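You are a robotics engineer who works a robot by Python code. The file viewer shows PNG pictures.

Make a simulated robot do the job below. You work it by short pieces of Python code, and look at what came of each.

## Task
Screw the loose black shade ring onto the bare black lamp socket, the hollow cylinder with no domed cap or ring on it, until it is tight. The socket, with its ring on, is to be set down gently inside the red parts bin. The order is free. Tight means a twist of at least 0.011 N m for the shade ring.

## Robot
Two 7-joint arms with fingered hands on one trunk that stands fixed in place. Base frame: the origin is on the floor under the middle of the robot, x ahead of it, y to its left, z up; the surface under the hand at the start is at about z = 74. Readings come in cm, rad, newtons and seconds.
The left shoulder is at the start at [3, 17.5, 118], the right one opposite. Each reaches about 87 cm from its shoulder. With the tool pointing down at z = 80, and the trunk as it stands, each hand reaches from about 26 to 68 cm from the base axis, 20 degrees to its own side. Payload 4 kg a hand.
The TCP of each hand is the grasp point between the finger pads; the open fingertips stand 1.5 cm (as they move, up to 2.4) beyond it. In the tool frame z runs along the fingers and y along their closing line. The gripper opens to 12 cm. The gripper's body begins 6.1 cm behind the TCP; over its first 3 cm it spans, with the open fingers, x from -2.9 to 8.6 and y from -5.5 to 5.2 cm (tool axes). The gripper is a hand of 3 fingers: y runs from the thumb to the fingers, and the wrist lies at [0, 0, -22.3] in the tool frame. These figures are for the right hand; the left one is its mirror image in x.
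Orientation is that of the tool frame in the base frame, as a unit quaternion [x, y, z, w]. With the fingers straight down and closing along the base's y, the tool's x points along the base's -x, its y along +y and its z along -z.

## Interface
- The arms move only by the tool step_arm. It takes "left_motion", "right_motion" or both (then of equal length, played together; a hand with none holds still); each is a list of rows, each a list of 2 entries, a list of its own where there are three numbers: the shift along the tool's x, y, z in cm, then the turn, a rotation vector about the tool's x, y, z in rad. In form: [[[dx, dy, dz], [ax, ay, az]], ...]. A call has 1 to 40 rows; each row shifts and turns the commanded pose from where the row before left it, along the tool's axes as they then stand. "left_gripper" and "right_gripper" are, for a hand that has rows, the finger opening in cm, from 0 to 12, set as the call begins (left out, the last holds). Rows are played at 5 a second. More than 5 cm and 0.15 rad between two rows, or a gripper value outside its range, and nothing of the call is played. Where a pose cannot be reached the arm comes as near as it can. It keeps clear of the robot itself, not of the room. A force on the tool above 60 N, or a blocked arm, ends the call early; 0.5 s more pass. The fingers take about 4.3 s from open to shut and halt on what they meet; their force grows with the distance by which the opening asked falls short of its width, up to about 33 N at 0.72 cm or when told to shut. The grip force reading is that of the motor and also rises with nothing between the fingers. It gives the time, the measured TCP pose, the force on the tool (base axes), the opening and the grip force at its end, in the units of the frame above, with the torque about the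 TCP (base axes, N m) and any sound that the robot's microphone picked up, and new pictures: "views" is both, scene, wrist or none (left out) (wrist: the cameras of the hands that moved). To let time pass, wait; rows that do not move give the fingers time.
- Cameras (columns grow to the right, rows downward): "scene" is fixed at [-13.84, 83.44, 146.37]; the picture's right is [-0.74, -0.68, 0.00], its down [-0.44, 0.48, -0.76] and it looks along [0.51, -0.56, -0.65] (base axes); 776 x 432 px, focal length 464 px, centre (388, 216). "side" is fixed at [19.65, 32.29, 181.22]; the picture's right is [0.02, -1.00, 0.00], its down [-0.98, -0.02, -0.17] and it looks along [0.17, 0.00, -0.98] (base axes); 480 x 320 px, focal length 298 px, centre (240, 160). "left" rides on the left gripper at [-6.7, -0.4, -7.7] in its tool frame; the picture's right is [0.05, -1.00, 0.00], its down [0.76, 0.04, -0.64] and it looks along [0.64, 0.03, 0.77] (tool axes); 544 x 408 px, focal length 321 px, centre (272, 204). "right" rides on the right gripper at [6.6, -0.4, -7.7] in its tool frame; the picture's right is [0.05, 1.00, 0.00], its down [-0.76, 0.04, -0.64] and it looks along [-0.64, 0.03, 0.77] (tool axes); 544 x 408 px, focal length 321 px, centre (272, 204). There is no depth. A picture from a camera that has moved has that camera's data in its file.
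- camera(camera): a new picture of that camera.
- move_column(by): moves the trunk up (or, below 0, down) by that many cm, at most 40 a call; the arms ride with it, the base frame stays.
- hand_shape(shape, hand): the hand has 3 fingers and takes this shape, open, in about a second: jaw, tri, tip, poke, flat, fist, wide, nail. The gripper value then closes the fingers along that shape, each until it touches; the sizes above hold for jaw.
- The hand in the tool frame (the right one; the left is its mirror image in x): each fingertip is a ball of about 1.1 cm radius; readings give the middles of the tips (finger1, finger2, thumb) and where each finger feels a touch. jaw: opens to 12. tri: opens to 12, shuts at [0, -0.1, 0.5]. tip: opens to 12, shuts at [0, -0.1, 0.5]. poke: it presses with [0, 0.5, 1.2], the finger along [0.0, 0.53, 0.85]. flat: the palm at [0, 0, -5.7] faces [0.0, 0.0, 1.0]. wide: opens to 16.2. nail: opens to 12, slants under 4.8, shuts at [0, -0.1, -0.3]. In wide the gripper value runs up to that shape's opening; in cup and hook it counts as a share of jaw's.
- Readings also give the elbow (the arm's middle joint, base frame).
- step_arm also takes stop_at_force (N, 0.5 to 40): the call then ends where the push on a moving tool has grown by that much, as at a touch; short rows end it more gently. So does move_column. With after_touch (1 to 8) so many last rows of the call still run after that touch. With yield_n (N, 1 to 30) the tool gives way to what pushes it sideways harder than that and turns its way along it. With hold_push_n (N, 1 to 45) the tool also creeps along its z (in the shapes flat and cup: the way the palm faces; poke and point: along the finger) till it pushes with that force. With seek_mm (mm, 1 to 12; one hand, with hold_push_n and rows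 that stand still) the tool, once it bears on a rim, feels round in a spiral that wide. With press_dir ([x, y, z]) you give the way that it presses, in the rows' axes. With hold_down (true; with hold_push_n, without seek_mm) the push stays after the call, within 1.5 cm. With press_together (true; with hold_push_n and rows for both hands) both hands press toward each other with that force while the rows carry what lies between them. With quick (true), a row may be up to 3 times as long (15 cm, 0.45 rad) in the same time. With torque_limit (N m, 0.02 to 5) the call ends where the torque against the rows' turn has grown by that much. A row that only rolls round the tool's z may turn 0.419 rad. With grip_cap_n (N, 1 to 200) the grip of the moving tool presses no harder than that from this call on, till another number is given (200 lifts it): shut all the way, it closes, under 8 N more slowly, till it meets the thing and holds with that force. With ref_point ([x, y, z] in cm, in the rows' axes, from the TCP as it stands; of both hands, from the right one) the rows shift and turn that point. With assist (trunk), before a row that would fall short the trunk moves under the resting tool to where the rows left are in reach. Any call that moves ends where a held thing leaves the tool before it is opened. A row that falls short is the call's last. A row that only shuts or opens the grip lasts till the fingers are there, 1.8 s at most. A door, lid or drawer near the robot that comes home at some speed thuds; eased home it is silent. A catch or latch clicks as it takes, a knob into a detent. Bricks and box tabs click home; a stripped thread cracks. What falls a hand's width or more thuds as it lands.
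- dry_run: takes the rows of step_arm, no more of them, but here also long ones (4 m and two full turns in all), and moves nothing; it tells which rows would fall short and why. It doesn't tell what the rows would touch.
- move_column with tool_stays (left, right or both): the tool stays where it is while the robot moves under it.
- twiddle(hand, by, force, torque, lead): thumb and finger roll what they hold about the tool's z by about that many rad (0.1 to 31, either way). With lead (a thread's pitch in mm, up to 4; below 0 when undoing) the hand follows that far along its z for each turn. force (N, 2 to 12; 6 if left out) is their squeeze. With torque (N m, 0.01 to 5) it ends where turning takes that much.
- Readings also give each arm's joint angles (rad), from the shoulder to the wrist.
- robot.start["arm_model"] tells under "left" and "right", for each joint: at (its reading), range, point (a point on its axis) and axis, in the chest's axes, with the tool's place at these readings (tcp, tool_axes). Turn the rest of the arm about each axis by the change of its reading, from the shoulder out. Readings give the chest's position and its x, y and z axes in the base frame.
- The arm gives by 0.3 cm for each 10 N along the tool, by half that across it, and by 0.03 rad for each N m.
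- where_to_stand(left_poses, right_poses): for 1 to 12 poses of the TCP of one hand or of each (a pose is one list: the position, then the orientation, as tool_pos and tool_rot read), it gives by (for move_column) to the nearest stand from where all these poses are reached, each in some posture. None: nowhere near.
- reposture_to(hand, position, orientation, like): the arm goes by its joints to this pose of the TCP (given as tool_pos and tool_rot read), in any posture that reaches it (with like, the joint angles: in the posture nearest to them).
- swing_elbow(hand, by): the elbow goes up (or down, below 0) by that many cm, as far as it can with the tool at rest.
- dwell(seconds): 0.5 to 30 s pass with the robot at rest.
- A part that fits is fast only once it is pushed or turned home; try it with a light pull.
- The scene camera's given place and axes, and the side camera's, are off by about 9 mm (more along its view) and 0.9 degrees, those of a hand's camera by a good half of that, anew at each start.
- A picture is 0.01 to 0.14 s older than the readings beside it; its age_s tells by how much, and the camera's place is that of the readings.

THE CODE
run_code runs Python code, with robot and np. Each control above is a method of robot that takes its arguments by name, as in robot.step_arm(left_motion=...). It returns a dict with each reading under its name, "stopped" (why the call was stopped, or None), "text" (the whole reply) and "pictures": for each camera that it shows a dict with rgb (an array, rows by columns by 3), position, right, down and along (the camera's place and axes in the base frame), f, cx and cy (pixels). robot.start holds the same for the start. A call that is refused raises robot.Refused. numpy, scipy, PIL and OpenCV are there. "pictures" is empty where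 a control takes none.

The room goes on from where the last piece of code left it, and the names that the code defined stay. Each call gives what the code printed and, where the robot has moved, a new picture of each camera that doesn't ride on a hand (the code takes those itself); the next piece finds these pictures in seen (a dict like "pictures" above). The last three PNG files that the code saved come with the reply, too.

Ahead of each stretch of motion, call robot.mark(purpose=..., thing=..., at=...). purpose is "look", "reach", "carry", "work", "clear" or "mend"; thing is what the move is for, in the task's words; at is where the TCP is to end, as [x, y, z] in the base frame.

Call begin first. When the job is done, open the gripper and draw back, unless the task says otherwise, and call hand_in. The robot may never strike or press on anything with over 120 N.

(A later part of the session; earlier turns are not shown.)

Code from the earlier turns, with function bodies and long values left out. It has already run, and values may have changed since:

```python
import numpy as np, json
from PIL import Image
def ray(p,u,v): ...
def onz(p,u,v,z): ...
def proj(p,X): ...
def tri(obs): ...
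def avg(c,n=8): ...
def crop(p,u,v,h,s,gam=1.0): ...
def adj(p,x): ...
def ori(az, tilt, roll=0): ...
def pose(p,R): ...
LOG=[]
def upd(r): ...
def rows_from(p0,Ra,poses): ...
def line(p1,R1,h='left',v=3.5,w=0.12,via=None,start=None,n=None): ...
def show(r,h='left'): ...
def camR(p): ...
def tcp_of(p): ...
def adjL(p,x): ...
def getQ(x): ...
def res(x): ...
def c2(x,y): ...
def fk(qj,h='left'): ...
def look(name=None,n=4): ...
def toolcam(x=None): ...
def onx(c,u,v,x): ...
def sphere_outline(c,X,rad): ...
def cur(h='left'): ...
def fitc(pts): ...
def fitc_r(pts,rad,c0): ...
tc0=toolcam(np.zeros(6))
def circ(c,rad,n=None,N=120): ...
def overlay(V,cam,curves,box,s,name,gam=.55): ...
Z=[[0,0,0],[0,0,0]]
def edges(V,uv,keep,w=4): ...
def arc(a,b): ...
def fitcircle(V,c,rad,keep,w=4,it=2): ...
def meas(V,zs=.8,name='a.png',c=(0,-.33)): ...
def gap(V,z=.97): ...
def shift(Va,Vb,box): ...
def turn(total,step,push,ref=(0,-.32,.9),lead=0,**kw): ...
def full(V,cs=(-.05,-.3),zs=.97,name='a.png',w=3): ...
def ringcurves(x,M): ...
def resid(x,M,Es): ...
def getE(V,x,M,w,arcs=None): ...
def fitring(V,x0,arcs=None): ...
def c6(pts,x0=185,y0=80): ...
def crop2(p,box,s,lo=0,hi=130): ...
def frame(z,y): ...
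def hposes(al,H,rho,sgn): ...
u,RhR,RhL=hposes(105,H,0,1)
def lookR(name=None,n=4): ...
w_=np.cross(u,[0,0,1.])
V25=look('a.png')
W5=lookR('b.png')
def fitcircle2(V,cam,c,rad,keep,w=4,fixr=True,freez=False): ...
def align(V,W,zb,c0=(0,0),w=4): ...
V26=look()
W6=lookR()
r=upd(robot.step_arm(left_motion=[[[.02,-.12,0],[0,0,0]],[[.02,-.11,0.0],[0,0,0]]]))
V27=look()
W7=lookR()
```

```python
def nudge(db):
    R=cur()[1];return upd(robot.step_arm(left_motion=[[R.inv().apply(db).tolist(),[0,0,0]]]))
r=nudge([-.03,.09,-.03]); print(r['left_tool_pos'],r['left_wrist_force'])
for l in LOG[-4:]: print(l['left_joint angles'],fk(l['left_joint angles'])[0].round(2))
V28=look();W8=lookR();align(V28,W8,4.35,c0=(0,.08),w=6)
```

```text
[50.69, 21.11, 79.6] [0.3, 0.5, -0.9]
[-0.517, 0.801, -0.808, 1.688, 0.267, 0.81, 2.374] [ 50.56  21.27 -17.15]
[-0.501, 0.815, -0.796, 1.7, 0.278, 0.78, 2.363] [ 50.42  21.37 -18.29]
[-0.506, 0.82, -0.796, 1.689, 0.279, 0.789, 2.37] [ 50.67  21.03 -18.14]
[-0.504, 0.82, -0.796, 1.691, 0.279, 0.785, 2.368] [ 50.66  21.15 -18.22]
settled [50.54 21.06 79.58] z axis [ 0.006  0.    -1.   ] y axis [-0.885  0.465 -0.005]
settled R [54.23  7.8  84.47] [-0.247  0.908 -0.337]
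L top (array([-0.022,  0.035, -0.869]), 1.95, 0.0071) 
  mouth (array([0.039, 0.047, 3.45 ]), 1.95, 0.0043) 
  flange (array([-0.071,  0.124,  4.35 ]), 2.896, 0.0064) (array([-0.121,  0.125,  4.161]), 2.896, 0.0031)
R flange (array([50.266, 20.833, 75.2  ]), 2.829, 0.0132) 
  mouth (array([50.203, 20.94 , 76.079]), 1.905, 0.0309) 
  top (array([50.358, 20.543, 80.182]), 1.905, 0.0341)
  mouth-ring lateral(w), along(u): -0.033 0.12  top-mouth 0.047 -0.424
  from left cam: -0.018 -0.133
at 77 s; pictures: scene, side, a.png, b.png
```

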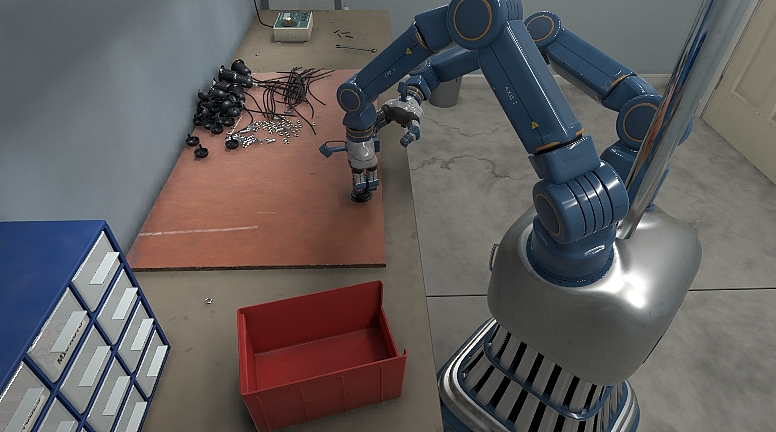

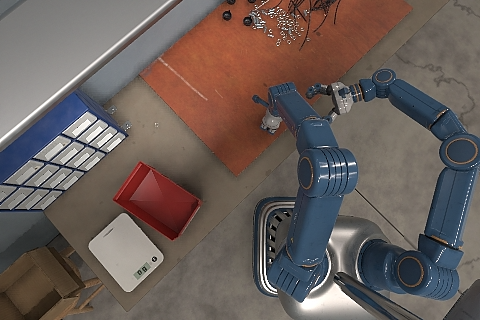

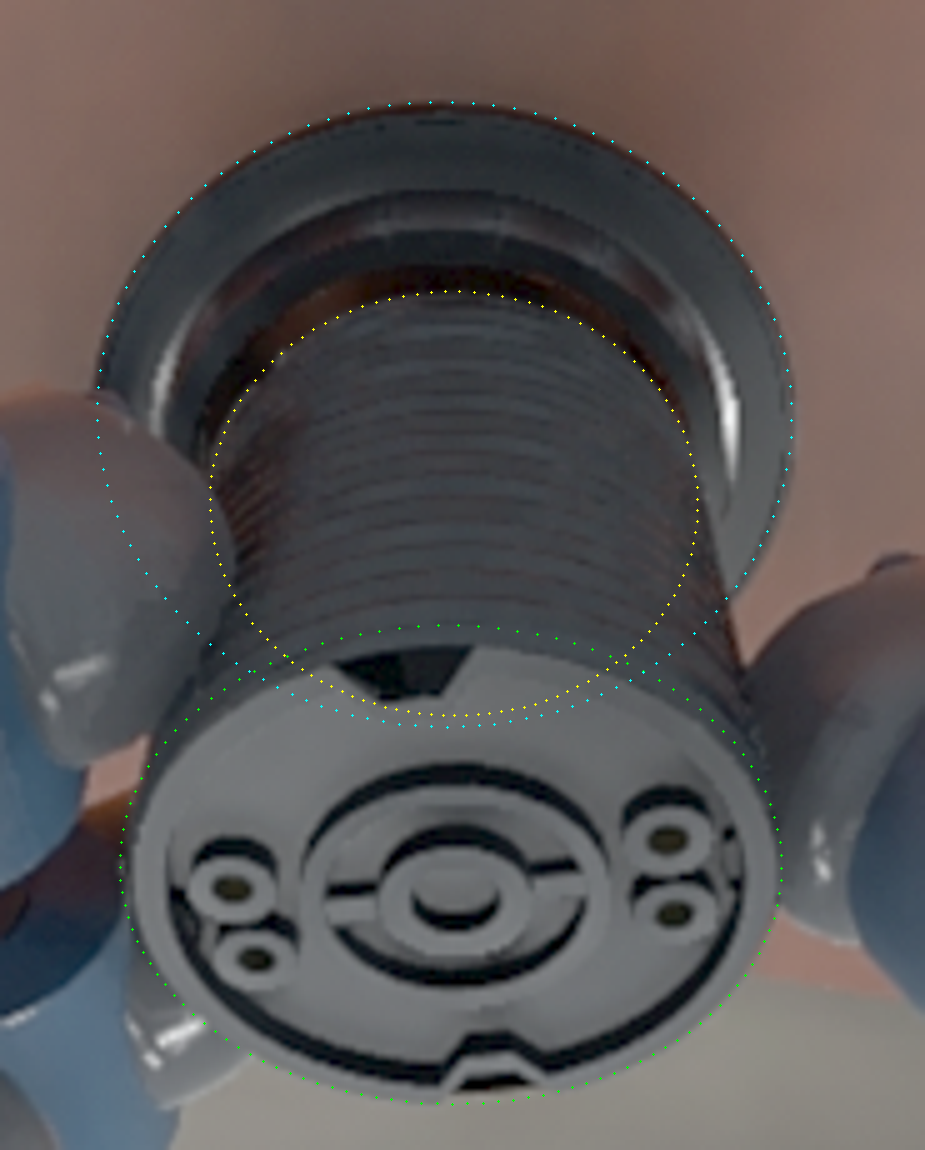

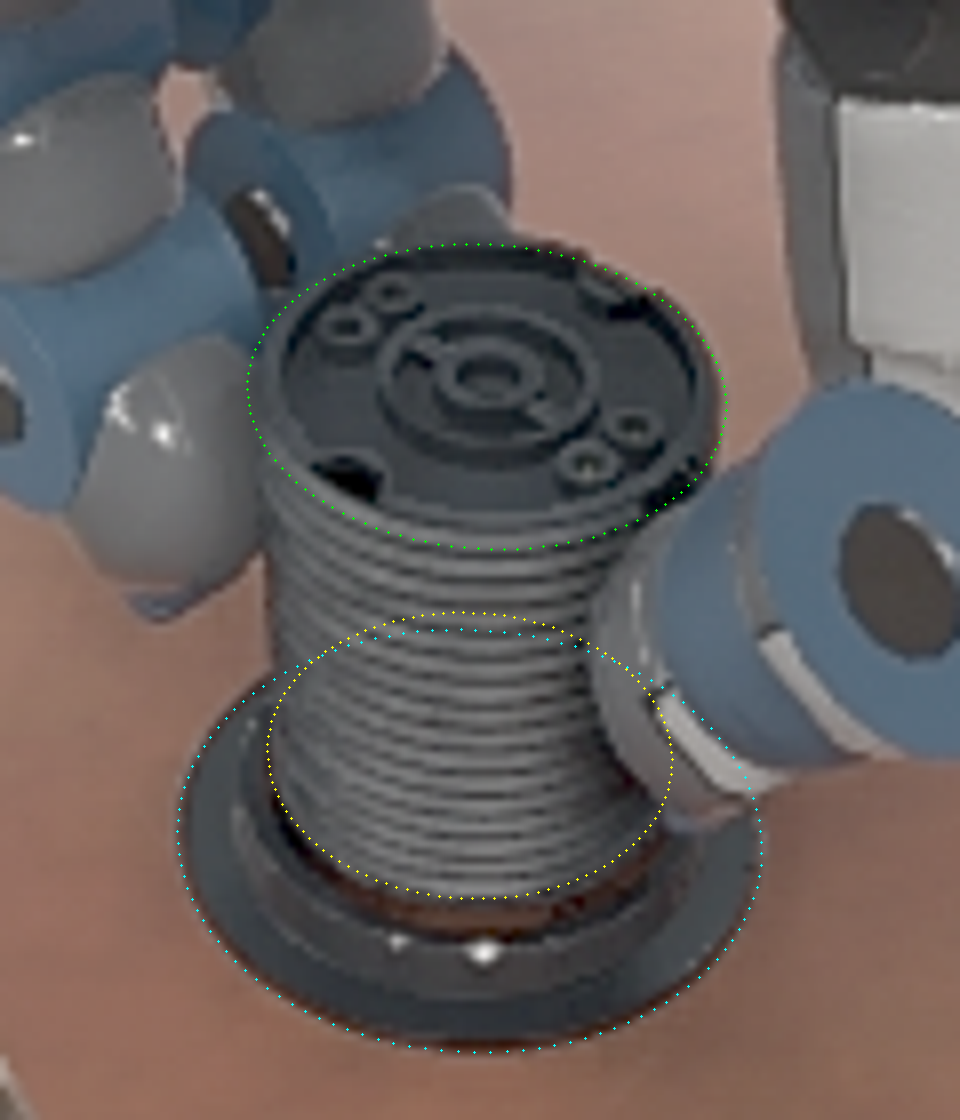

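```python
robot.mark(purpose='work',thing='socket into the shade ring',at=[50.55,21.2,79.0])
R=cur()[1];tb=lambda d:[R.inv().apply(d).tolist(),[0,0,0]]
rows=[tb([-.015,.11,-.04])]+[tb([0,0,-.07])]*15
r=upd(robot.step_arm(left_motion=rows,stop_at_force=2.0)); show(r)
print(fk(r['left_joint angles'])[0].round(2))
V29=look();W9=lookR();align(V29,W9,4.35+fk(r['left_joint angles'])[0][2]+18.22,c0=(0.03,.05),w=6)
```

```text
t: 79.4
left_tool_pos: [50.72, 21.24, 79.17]
left_tool_rot: [-0.516, 0.856, 0.001, 0.003]
left_wrist_force: [0.2, 0.1, 1.0]
left_ft_torque: [0.01, 0.02, 0.01]
left_grip_width: 2.93
left_grasp_force: 11.9
left_shape: jaw
left_fingertips: [[-1.42, 2.36, 0.54], [1.54, 2.43, 0.49], [-0.01, -2.73, 0.3]]
left_touch: [[-1.12, 1.69, 0.48], [1.0, 1.65, 0.45], [0.12, -1.9, 0.29]]
left_joint angles: [-0.496, 0.824, -0.792, 1.691, 0.283, 0.778, 2.361]
left_elbow: [27.21, 14.8, 120.67]
left joints allow a turn about the tool's z of: [6.283, -1.222]
trunk travel left (down, up): [-4.0, 50.0]
chest position: [-0.05, 0.09, 97.86]
stopped in row 9 (left hand): the force on the tool changed by as much as was asked; the commanded pose now lies on the row's line, as far along as the tool got
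[ 50.69  21.28 -18.53]
settled [50.6  21.33 79.21] z axis [ 0.006  0.001 -1.   ] y axis [-0.885  0.466 -0.005]
settled R [54.21  7.81 84.48] [-0.247  0.908 -0.337]
L top (array([-0.088, -0.008, -0.884]), 1.95, 0.011) 
  mouth (array([0.127, 0.018, 3.45 ]), 1.95, 0.0133) 
  flange (array([0.014, 0.038, 4.041]), 2.896, 0.0071) (array([-0.054,  0.049,  3.813]), 2.896, 0.0035)
R flange (array([50.292, 20.94 , 75.2  ]), 2.806, 0.0164) 
  mouth (array([50.263, 21.082, 75.772]), 1.889, 0.0126) 
  top (array([50.397, 20.738, 79.842]), 1.889, 0.0334)
  mouth-ring lateral(w), along(u): 0.009 0.145  top-mouth 0.04 -0.367
  from left cam: -0.062 -0.097
at 79 s; pictures: scene, side, a.png, b.png
```

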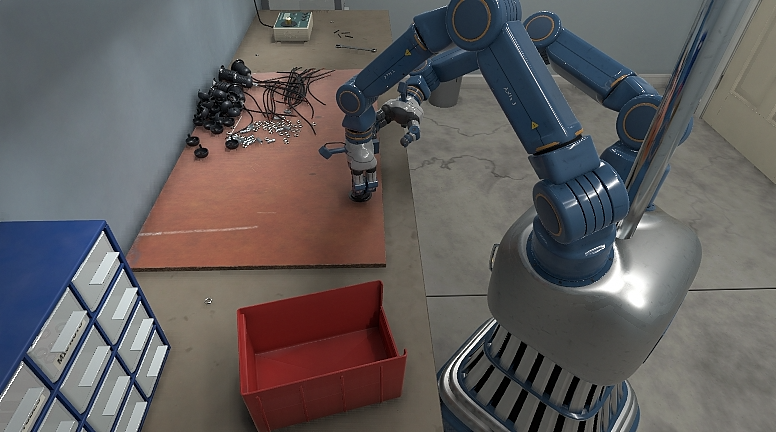

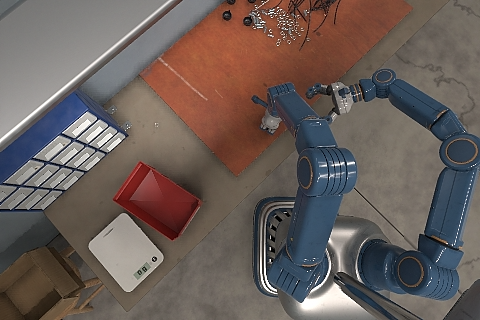

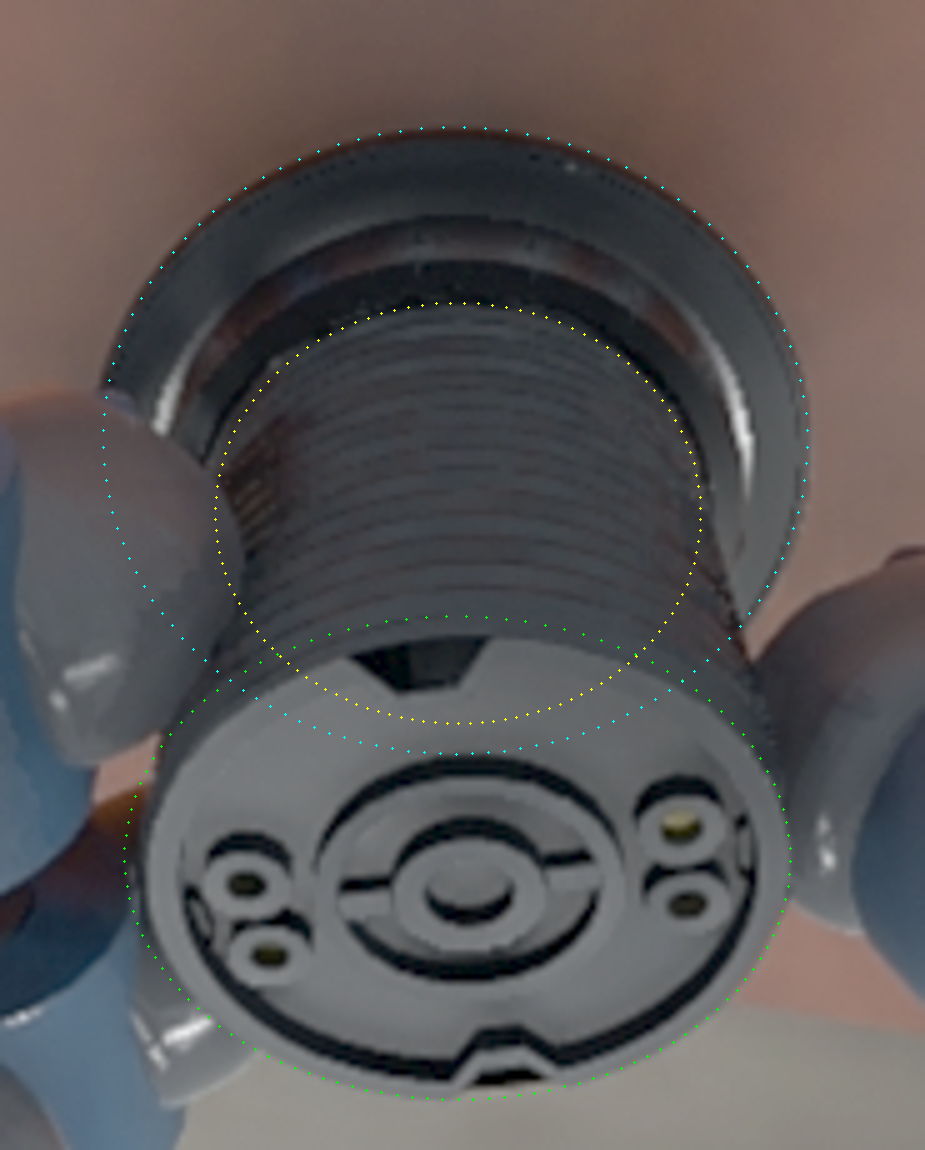

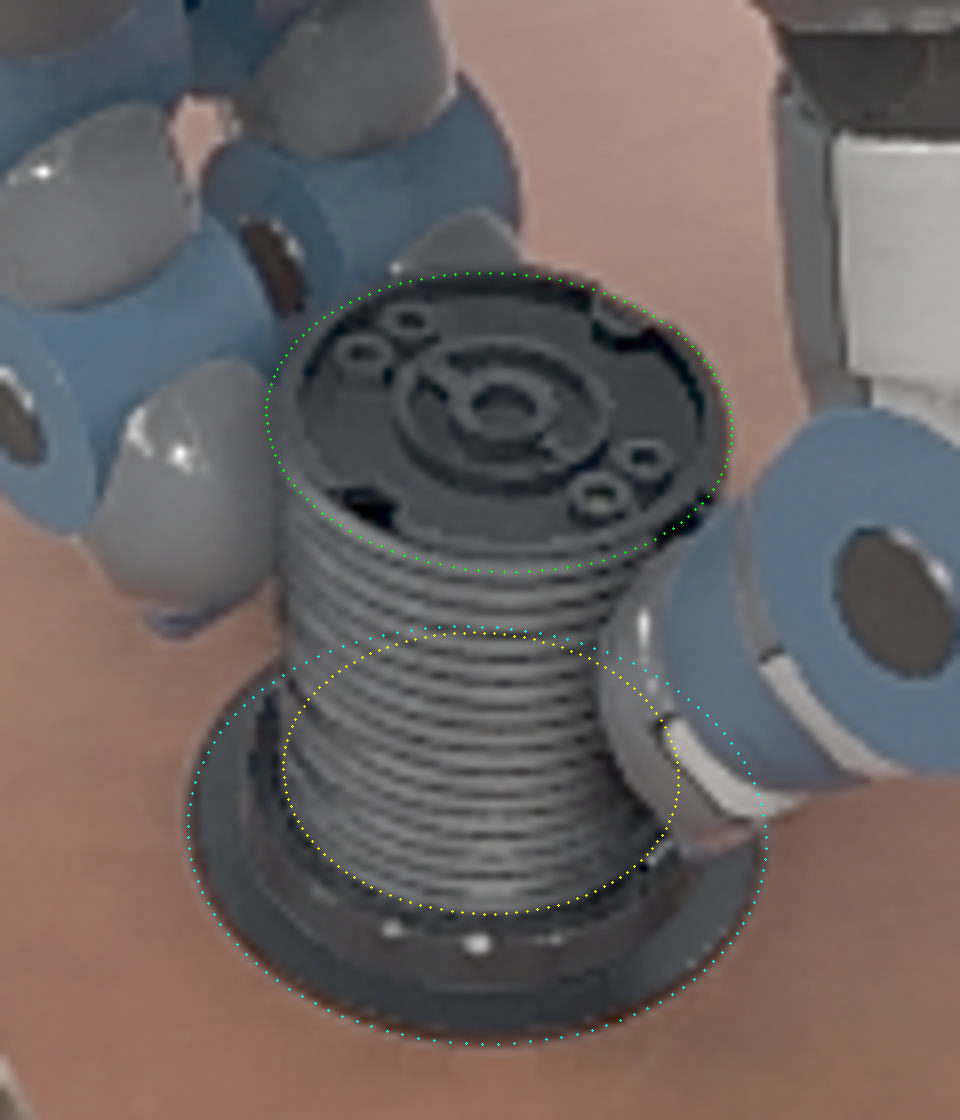

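```python
def pair(Ws,Vs,name):
    A=np.hstack([np.array(Image.fromarray((255*(W['rgb']/255.)**.55).astype(np.uint8)).crop((215,40,315,150)).resize((700,770),Image.BICUBIC)) for W in Ws])
    B=np.hstack([np.array(Image.fromarray((255*(V['rgb']/255.)**.5).astype(np.uint8)).crop((185,60,360,180)).resize((700,480),Image.BICUBIC)) for V in Vs])
    Image.fromarray(np.vstack([A,B])).save(name)
r=turn(1.3,.17,3.0,ref=(0.03,.03,3.5)); show(r); print(fk(r['left_joint angles'])[0].round(2))
V30=look();W10=lookR();pair([W9,W10],[V29,V30],'a.png')
```

```text
t: 81.7
left_tool_pos: [50.79, 21.08, 79.06]
left_tool_rot: [0.111, 0.994, 0.001, 0.0]
left_wrist_force: [-1.1, 0.8, 1.7]
left_ft_torque: [-0.01, 0.05, 0.02]
left_grip_width: 2.93
left_grasp_force: 11.7
left_shape: jaw
left_fingertips: [[-1.42, 2.36, 0.54], [1.54, 2.43, 0.49], [-0.01, -2.73, 0.3]]
left_touch: [[-1.12, 1.61, 0.46], [1.03, 1.66, 0.54], [0.12, -1.68, 0.32]]
left_joint angles: [-0.29, 0.724, -0.475, 1.686, -0.061, 0.764, 1.318]
left_elbow: [26.94, 20.23, 121.0]
left joints allow a turn about the tool's z of: [5.061, -2.443]
trunk travel left (down, up): [-4.0, 50.0]
chest position: [-0.05, 0.08, 97.86]
[ 50.67  21.2  -18.65]
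settled [50.68 21.29 79.12] z axis [-0.004 -0.001 -1.   ] y axis [ 0.222  0.975 -0.002]
settled R [54.22  7.8  84.47] [-0.247  0.908 -0.337]
at 82 s; pictures: scene, side, a.png
```

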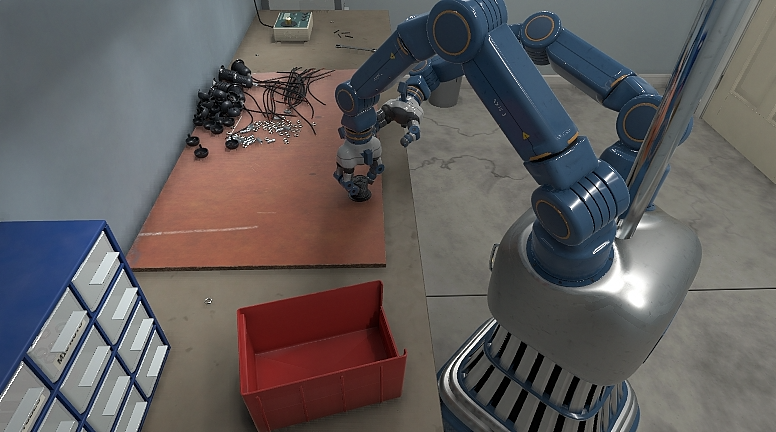

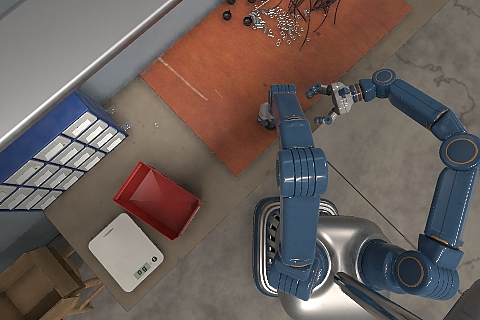

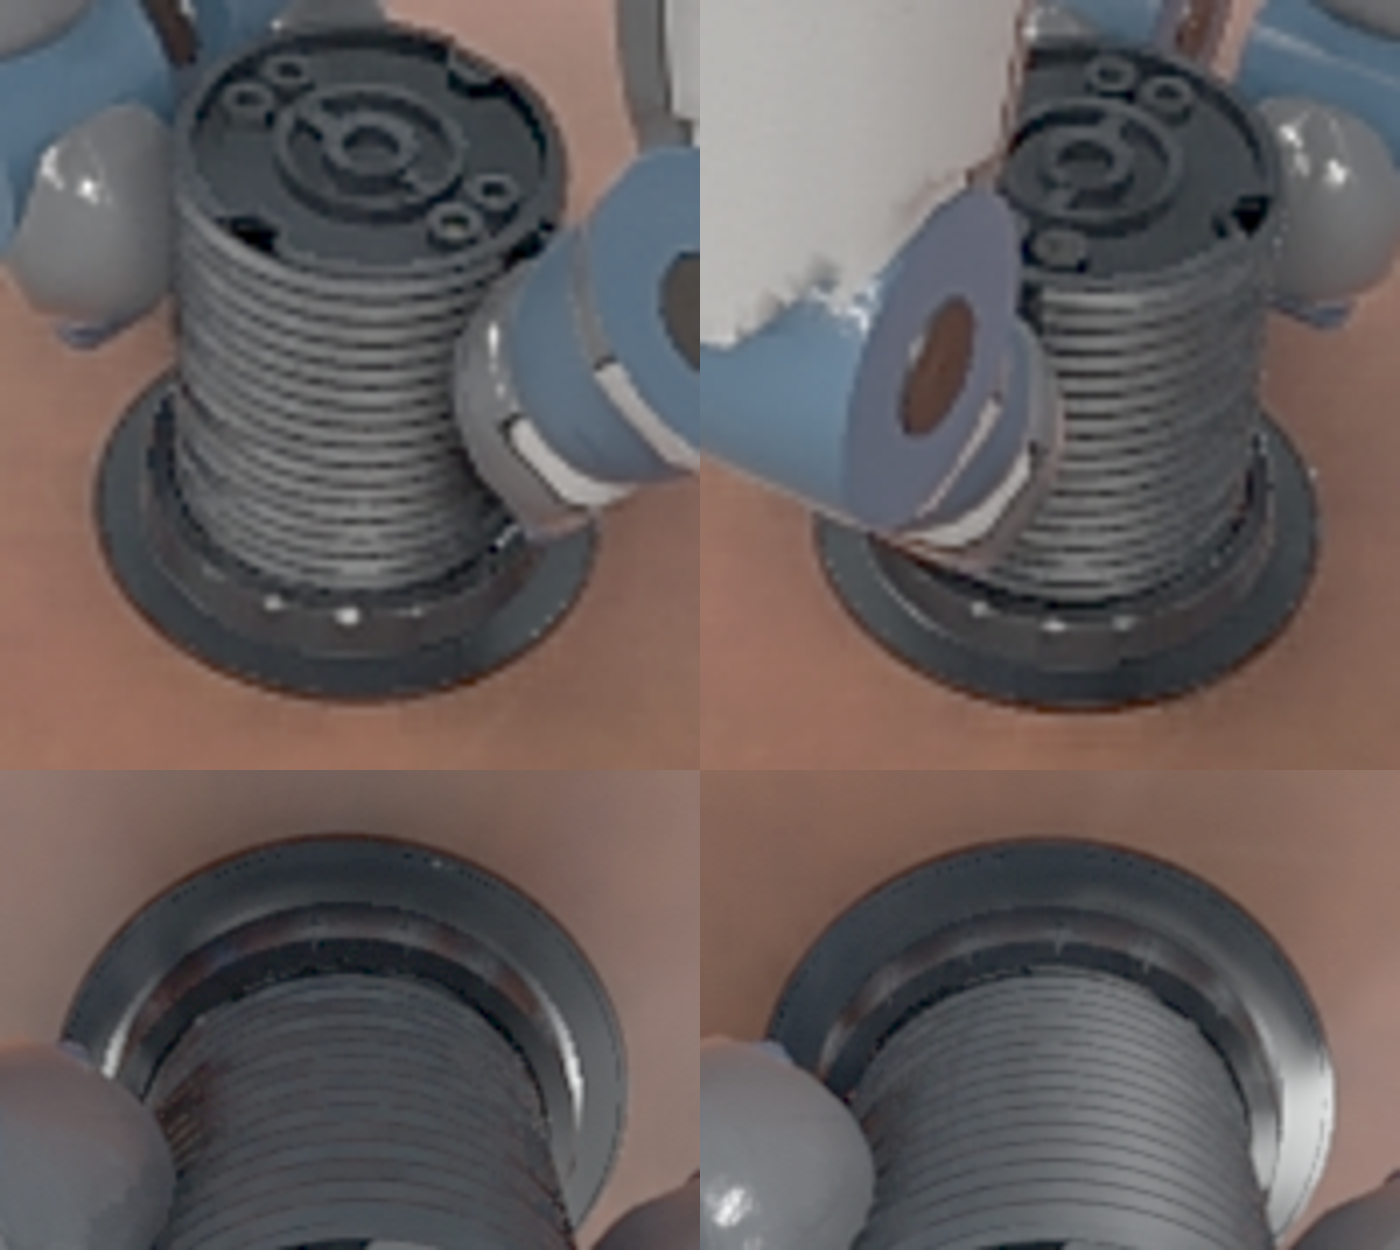

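```python
r=turn(4.5,.24,3.0,ref=(0.03,-.02,3.5),lead=.25,torque_limit=.03); show(r); print(fk(r['left_joint angles'])[0].round(2))
V31=look();W11=lookR();pair([W10,W11],[V30,V31],'a.png')
```

```text
t: 86.1
left_tool_pos: [50.65, 21.23, 78.81]
left_tool_rot: [-0.704, 0.711, 0.0, 0.002]
left_wrist_force: [0.0, -0.8, 3.2]
left_ft_torque: [0.02, -0.02, 0.0]
left_grip_width: 2.86
left_grasp_force: 12.5
left_shape: jaw
left_fingertips: [[-1.42, 2.36, 0.54], [1.67, 2.34, 0.48], [-0.01, -2.6, 0.31]]
left_touch: [[-1.07, 1.65, 0.53], [0.99, 1.7, 0.44], [0.11, -1.68, 0.25]]
left_joint angles: [0.407, 0.733, 0.506, 1.693, -0.86, 0.981, -2.597]
left_elbow: [26.33, 32.95, 115.99]
left joints allow a turn about the tool's z of: [0.524, -6.283]
trunk travel left (down, up): [-4.0, 50.0]
chest position: [-0.06, 0.08, 97.86]
[ 50.57  21.17 -18.87]
settled [50.53 21.13 78.95] z axis [ 0.004 -0.002 -1.   ] y axis [-1.     0.01  -0.004]
settled R [54.21  7.8  84.48] [-0.247  0.908 -0.337]
at 86 s; pictures: scene, side, a.png
```

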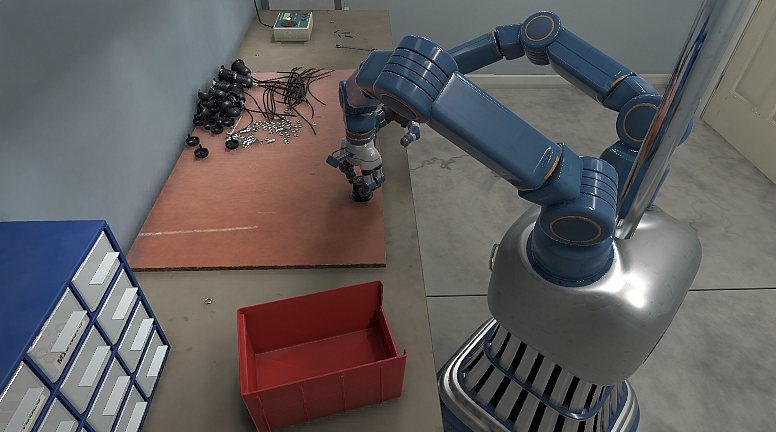

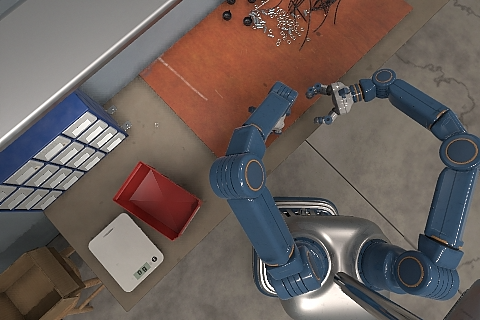

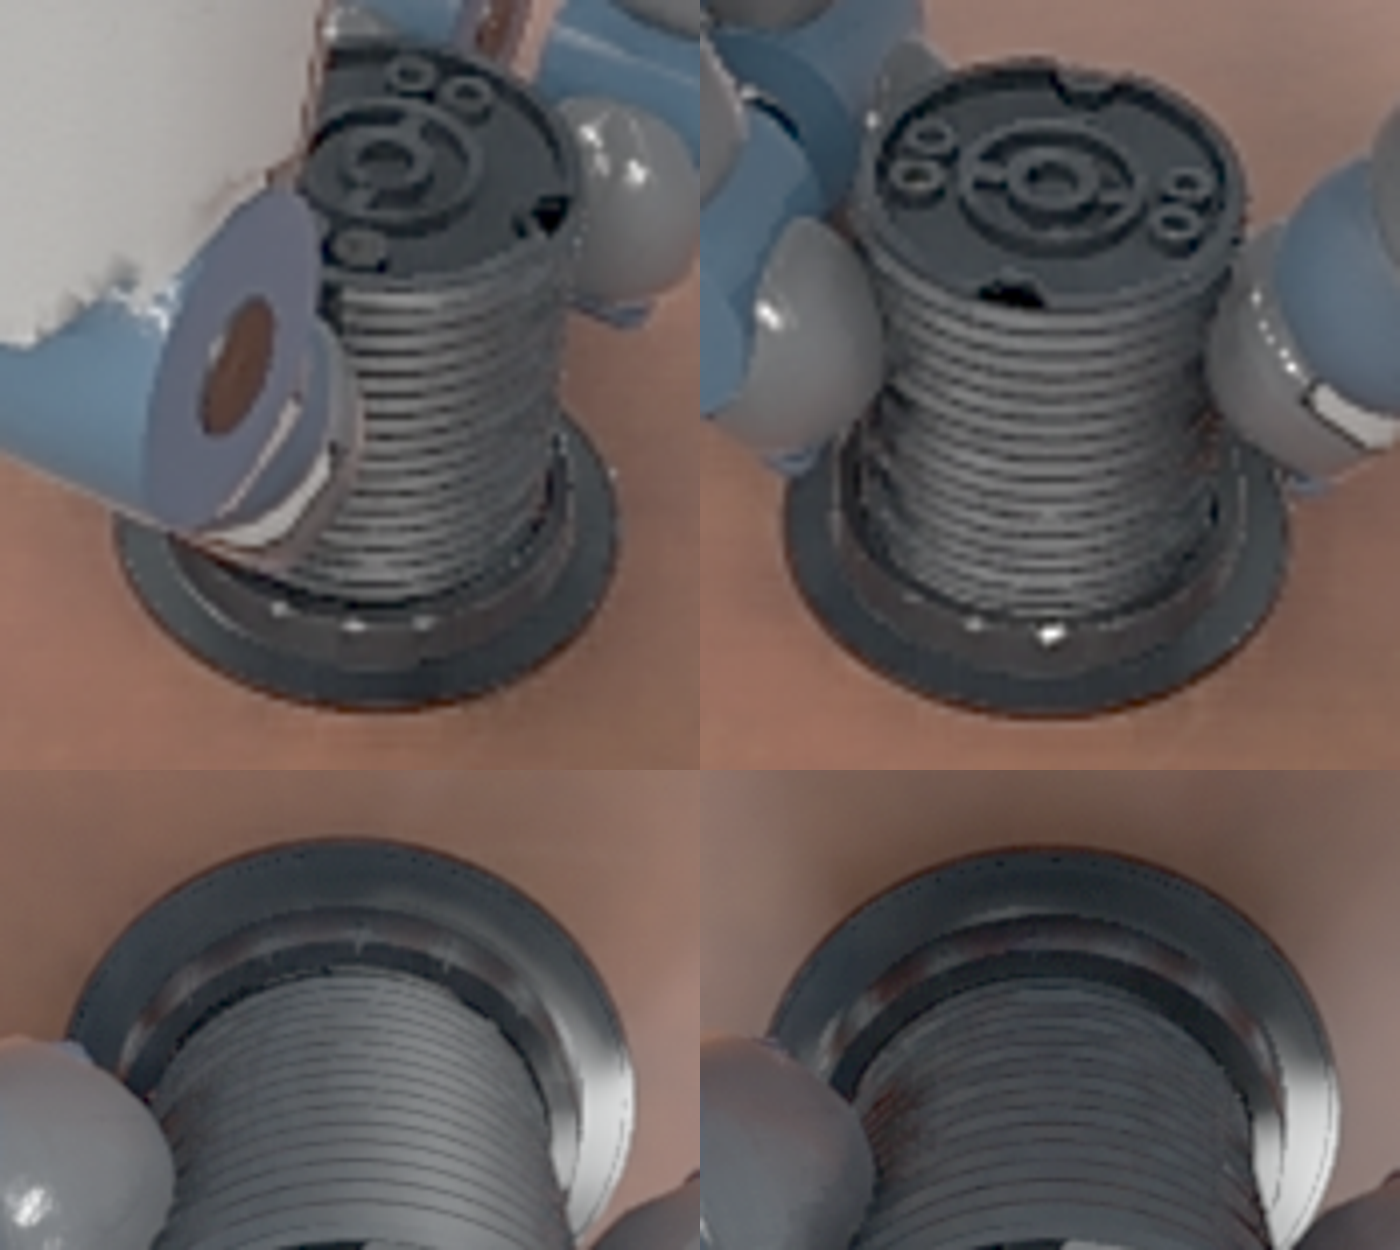

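```python
def regrip(back):
    r=upd(robot.step_arm(left_motion=[[[0,0,-.08],[0,0,0]]],left_gripper=4.7)); print('open',r['left_grip_width'],r.get('left_touch'),r['t'])
    if r['left_grip_width']<4.2: r=upd(robot.step_arm(left_motion=[Z])); print('open',r['left_grip_width'],r.get('left_touch'))
    assert not r.get('left_touch')
    r=turn(-back,.41,0,ref=(0,0,0)); print('back',r['stopped'],r['left_tool_pos'],r.get('left_touch'))
    return r
r=regrip(5.8)
V32=look('b.png');W12=lookR();pair([W11,W12],[V31,V32],'a.png')
print(fitcircle2(V32,tc0,[0,0,3.75],2.896,arc(100,270),w=8),fk(r['left_joint angles'])[0].round(2))
```

```text
open 4.63 None 87.4
back None [50.67, 21.11, 78.88] None
settled [50.53 21.1  79.01] z axis [ 0.003 -0.003 -1.   ] y axis [-0.887  0.462 -0.004]
settled R [54.23  7.8  84.46] [-0.247  0.908 -0.337]
(array([-0.029,  0.023,  3.75 ]), 2.896, 0.0099) [ 50.61  21.26 -18.89]
at 91 s; pictures: scene, side, b.png, a.png
```

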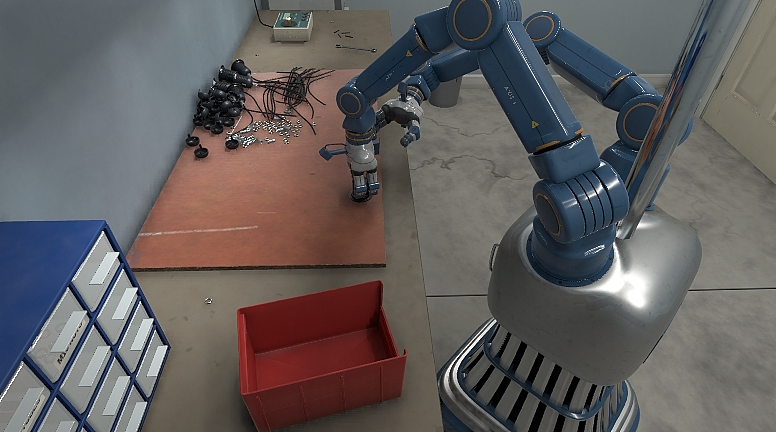

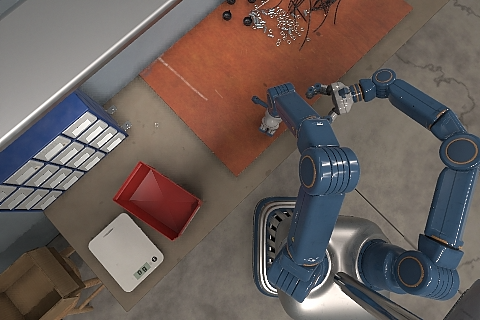

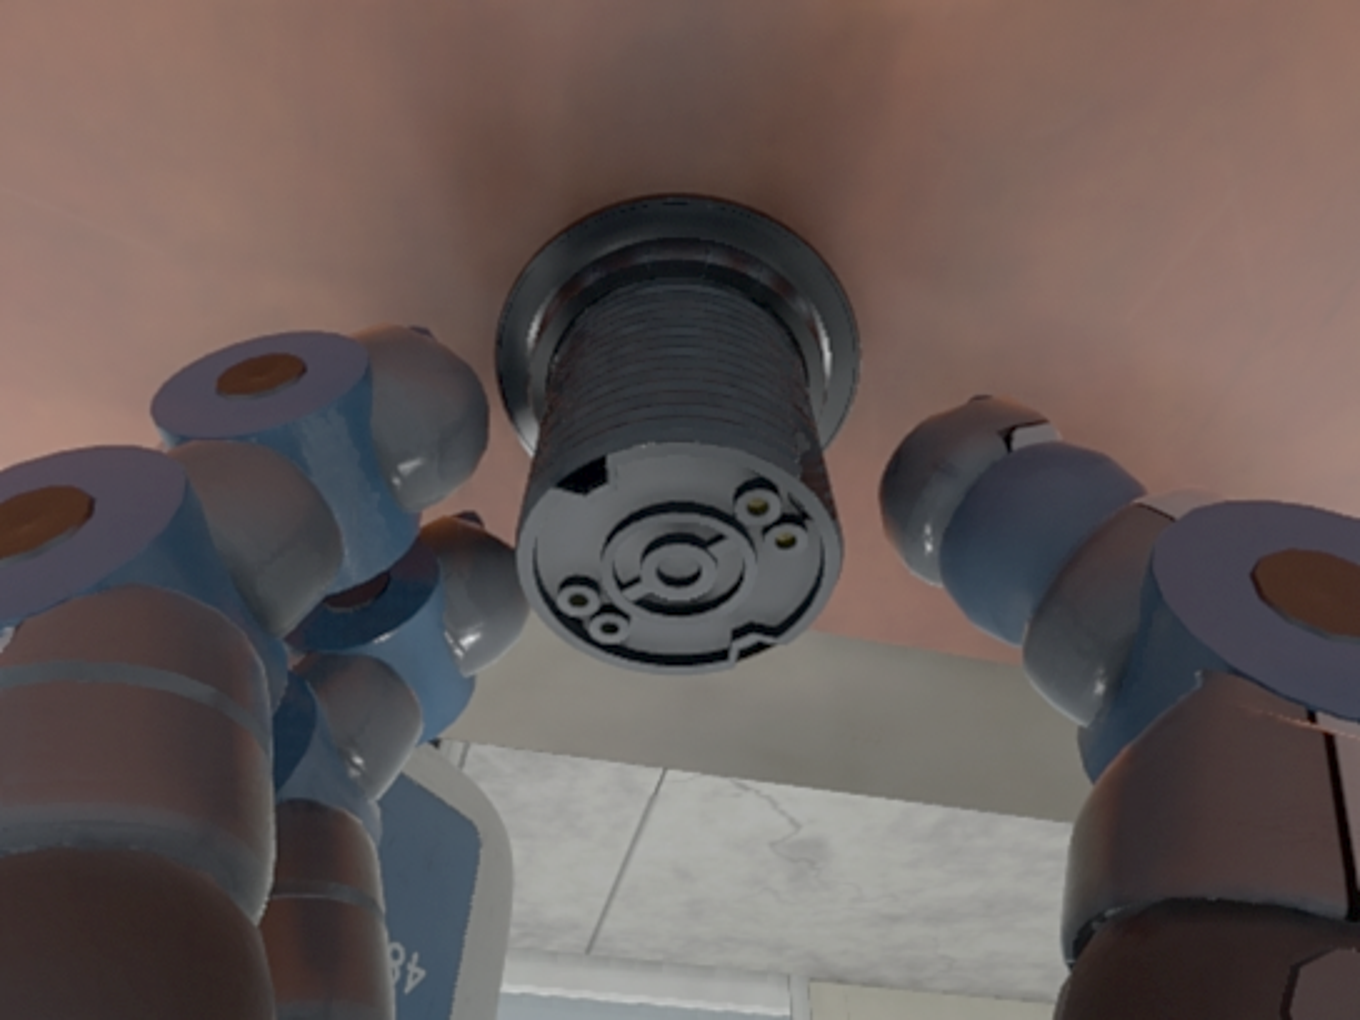

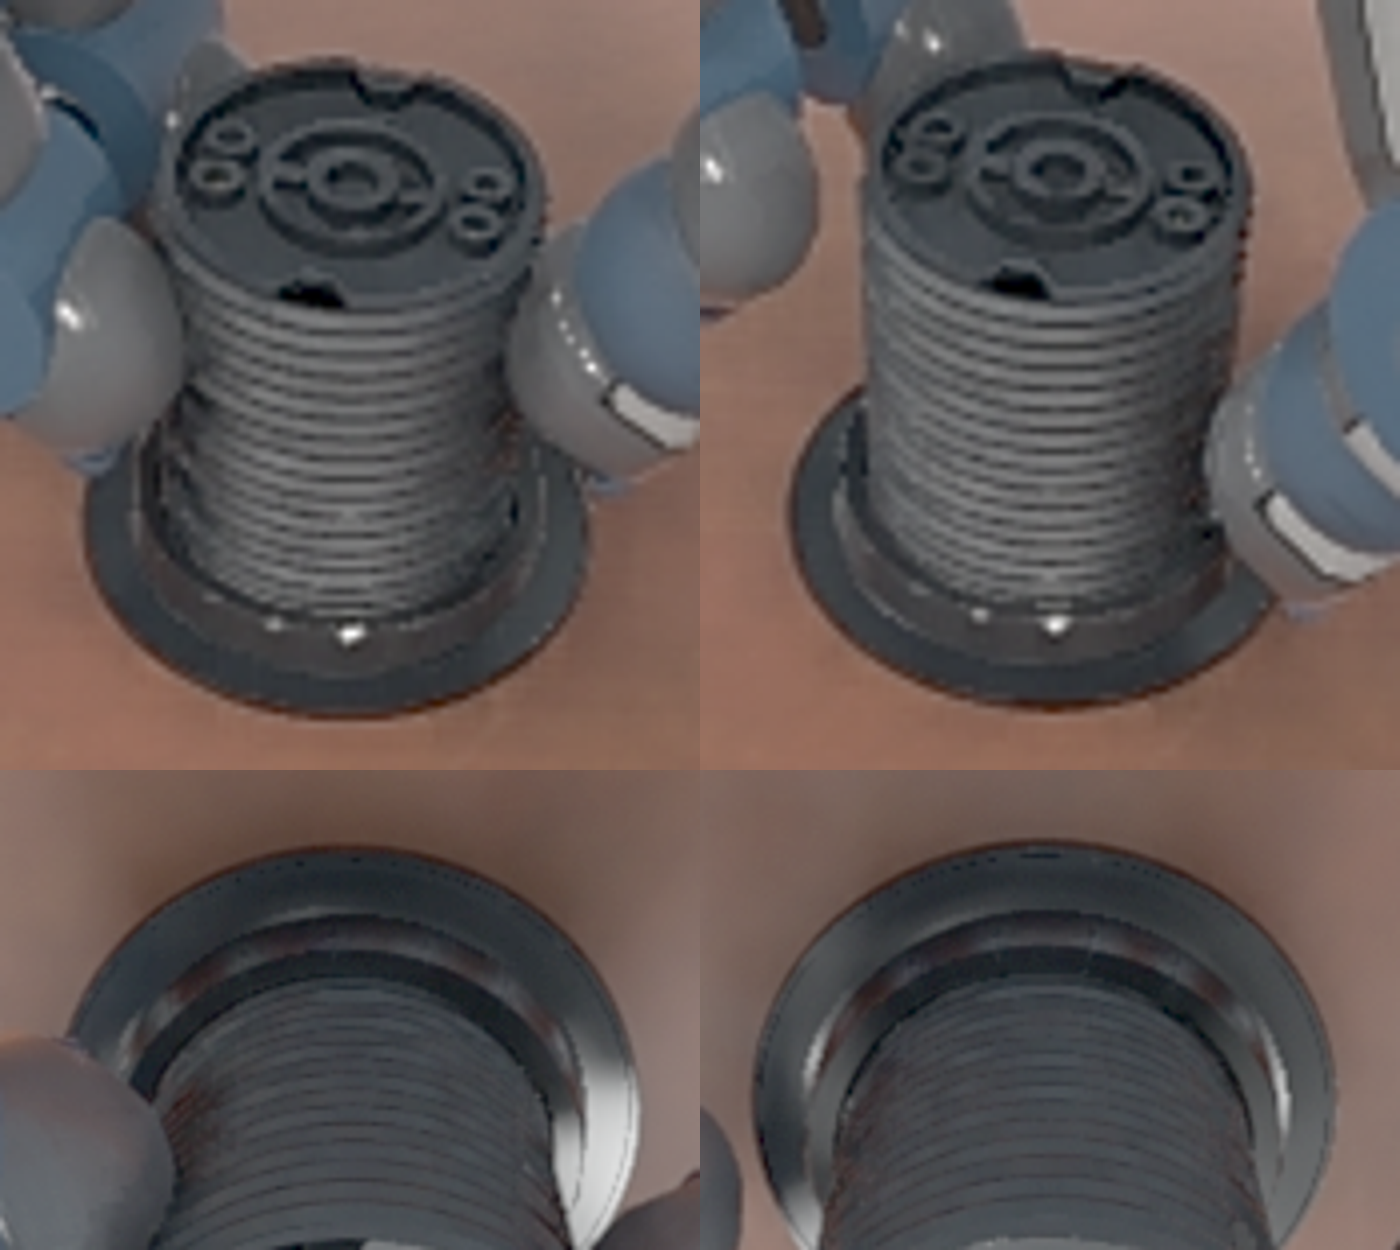

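```python
r=upd(robot.step_arm(left_motion=[Z],left_gripper=0,grip_cap_n=12)); print(r['left_grasp_force'],r.get('left_touch'),r['left_wrist_force'])
r=upd(robot.step_arm(left_motion=[Z,Z],hold_push_n=4)); print(r['left_wrist_force'],r['left_ft_torque'],fk(r['left_joint angles'])[0].round(2))
V33=look();W13=lookR()
r=turn(2.0,.22,4.0,ref=(0.0,.0,3.5),lead=.2,torque_limit=.03); show(r); print(fk(r['left_joint angles'])[0].round(2))
V34=look();W14=lookR();pair([W13,W14],[V33,V34],'a.png')
```

```text
12.2 [[-1.07, 1.89, 0.34], [1.09, 1.73, 0.4], [0.0, -1.69, 0.26]] [0.5, 1.0, 0.1]
[0.6, 0.0, 2.9] [0.0, 0.05, -0.02] [ 50.52  21.26 -19.11]
settled [50.45 21.21 78.71] z axis [ 0.003 -0.003 -1.   ] y axis [-0.884  0.467 -0.004]
settled R [54.22  7.8  84.48] [-0.247  0.908 -0.337]
t: 95.9
left_tool_pos: [50.73, 21.15, 78.51]
left_tool_rot: [0.441, 0.897, 0.004, 0.001]
left_wrist_force: [1.1, 0.6, 3.4]
left_ft_torque: [0.03, 0.0, 0.04]
left_grip_width: 2.99
left_grasp_force: 12.5
left_shape: jaw
left_fingertips: [[-1.49, 2.54, 0.37], [1.52, 2.37, 0.5], [0.04, -2.49, 0.3]]
left_touch: [[-1.08, 1.74, 0.25], [1.15, 1.82, 0.41], [-0.05, -1.65, 0.21]]
left_joint angles: [-0.195, 0.703, -0.339, 1.698, -0.204, 0.75, 0.738]
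left_elbow: [26.84, 22.28, 120.78]
left joints allow a turn about the tool's z of: [4.363, -3.142]
trunk travel left (down, up): [-4.0, 50.0]
chest position: [-0.06, 0.09, 97.9]
[ 50.6   21.21 -19.18]
settled [50.55 21.41 78.61] z axis [ 0.003  0.006 -1.   ] y axis [0.791 0.611 0.006]
settled R [54.22  7.8  84.48] [-0.247  0.908 -0.337]
at 96 s; pictures: scene, side, a.png
```

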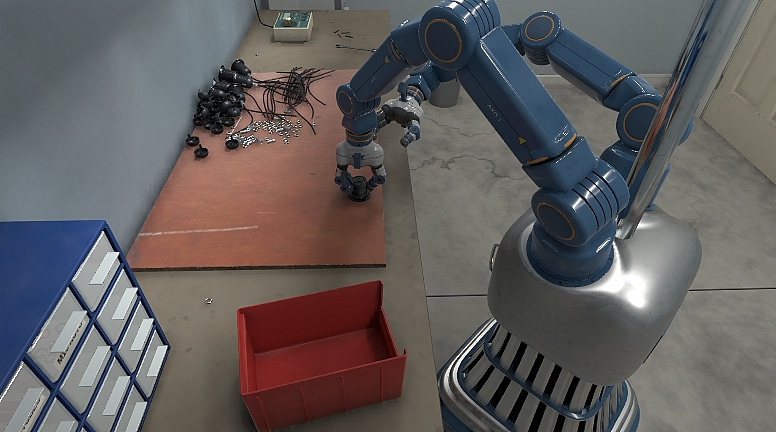

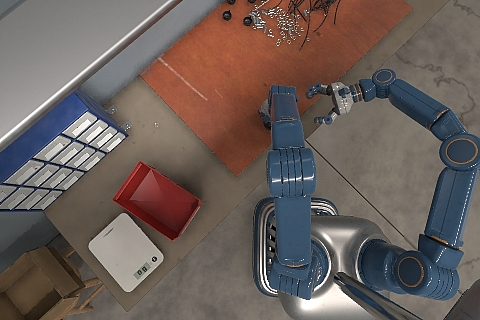

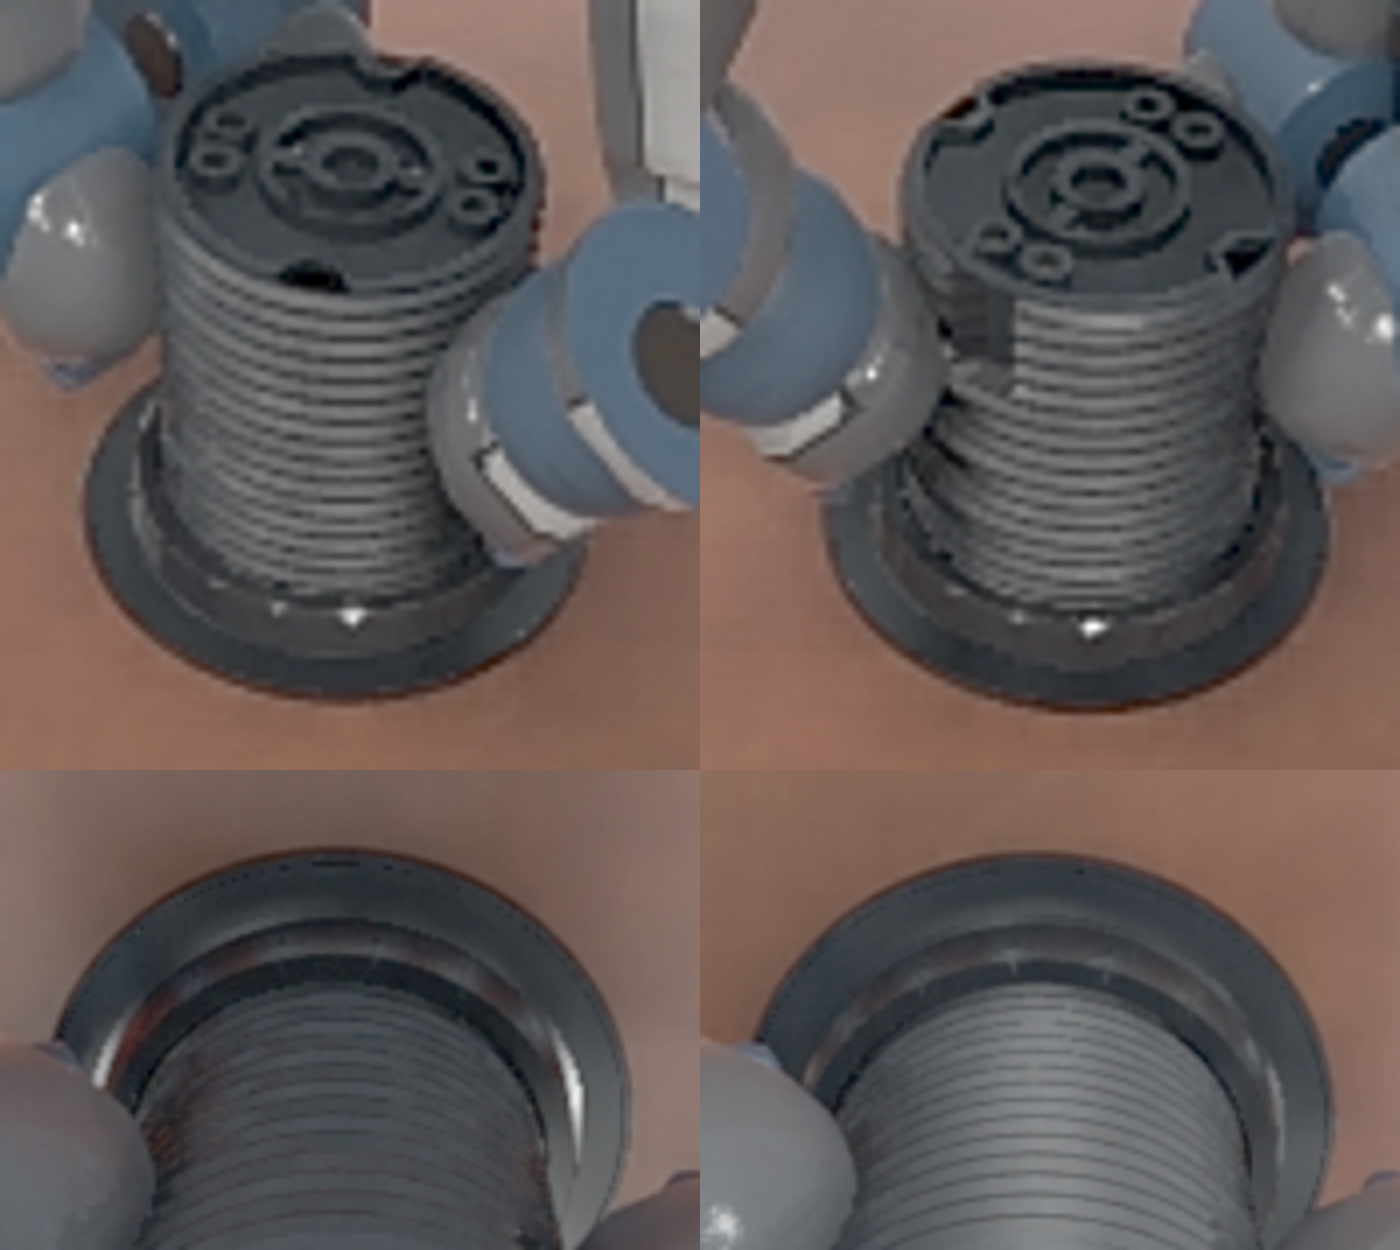

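```python
r=turn(1.92,.22,4.0,ref=(0.0,.04,3.5),lead=.2,torque_limit=.03); show(r); print(fk(r['left_joint angles'])[0].round(2))
V35=look();W15=lookR();pair([W14,W15],[V34,V35],'a.png')
```

```text
t: 98.3
left_tool_pos: [50.79, 21.31, 78.45]
left_tool_rot: [0.988, 0.151, 0.002, 0.0]
left_wrist_force: [-0.5, 0.6, 4.2]
left_ft_torque: [-0.04, 0.03, -0.03]
left_grip_width: 3.02
left_grasp_force: 12.0
left_shape: jaw
left_fingertips: [[-1.53, 2.53, 0.42], [1.49, 2.42, 0.36], [0.03, -2.5, 0.17]]
left_touch: [[-1.12, 1.76, 0.42], [1.0, 1.75, 0.35], [0.05, -1.62, 0.14]]
left_joint angles: [0.138, 0.684, 0.115, 1.691, -0.585, 0.84, -0.904]
left_elbow: [26.56, 27.98, 119.16]
left joints allow a turn about the tool's z of: [2.443, -5.061]
trunk travel left (down, up): [-4.0, 50.0]
chest position: [-0.07, 0.09, 97.9]
[ 50.64  21.37 -19.33]
settled [50.58 21.2  78.45] z axis [ 0.004  0.004 -1.   ] y axis [ 0.299 -0.954 -0.003]
settled R [54.21  7.8  84.49] [-0.247  0.908 -0.337]
at 98 s; pictures: scene, side, a.png
```

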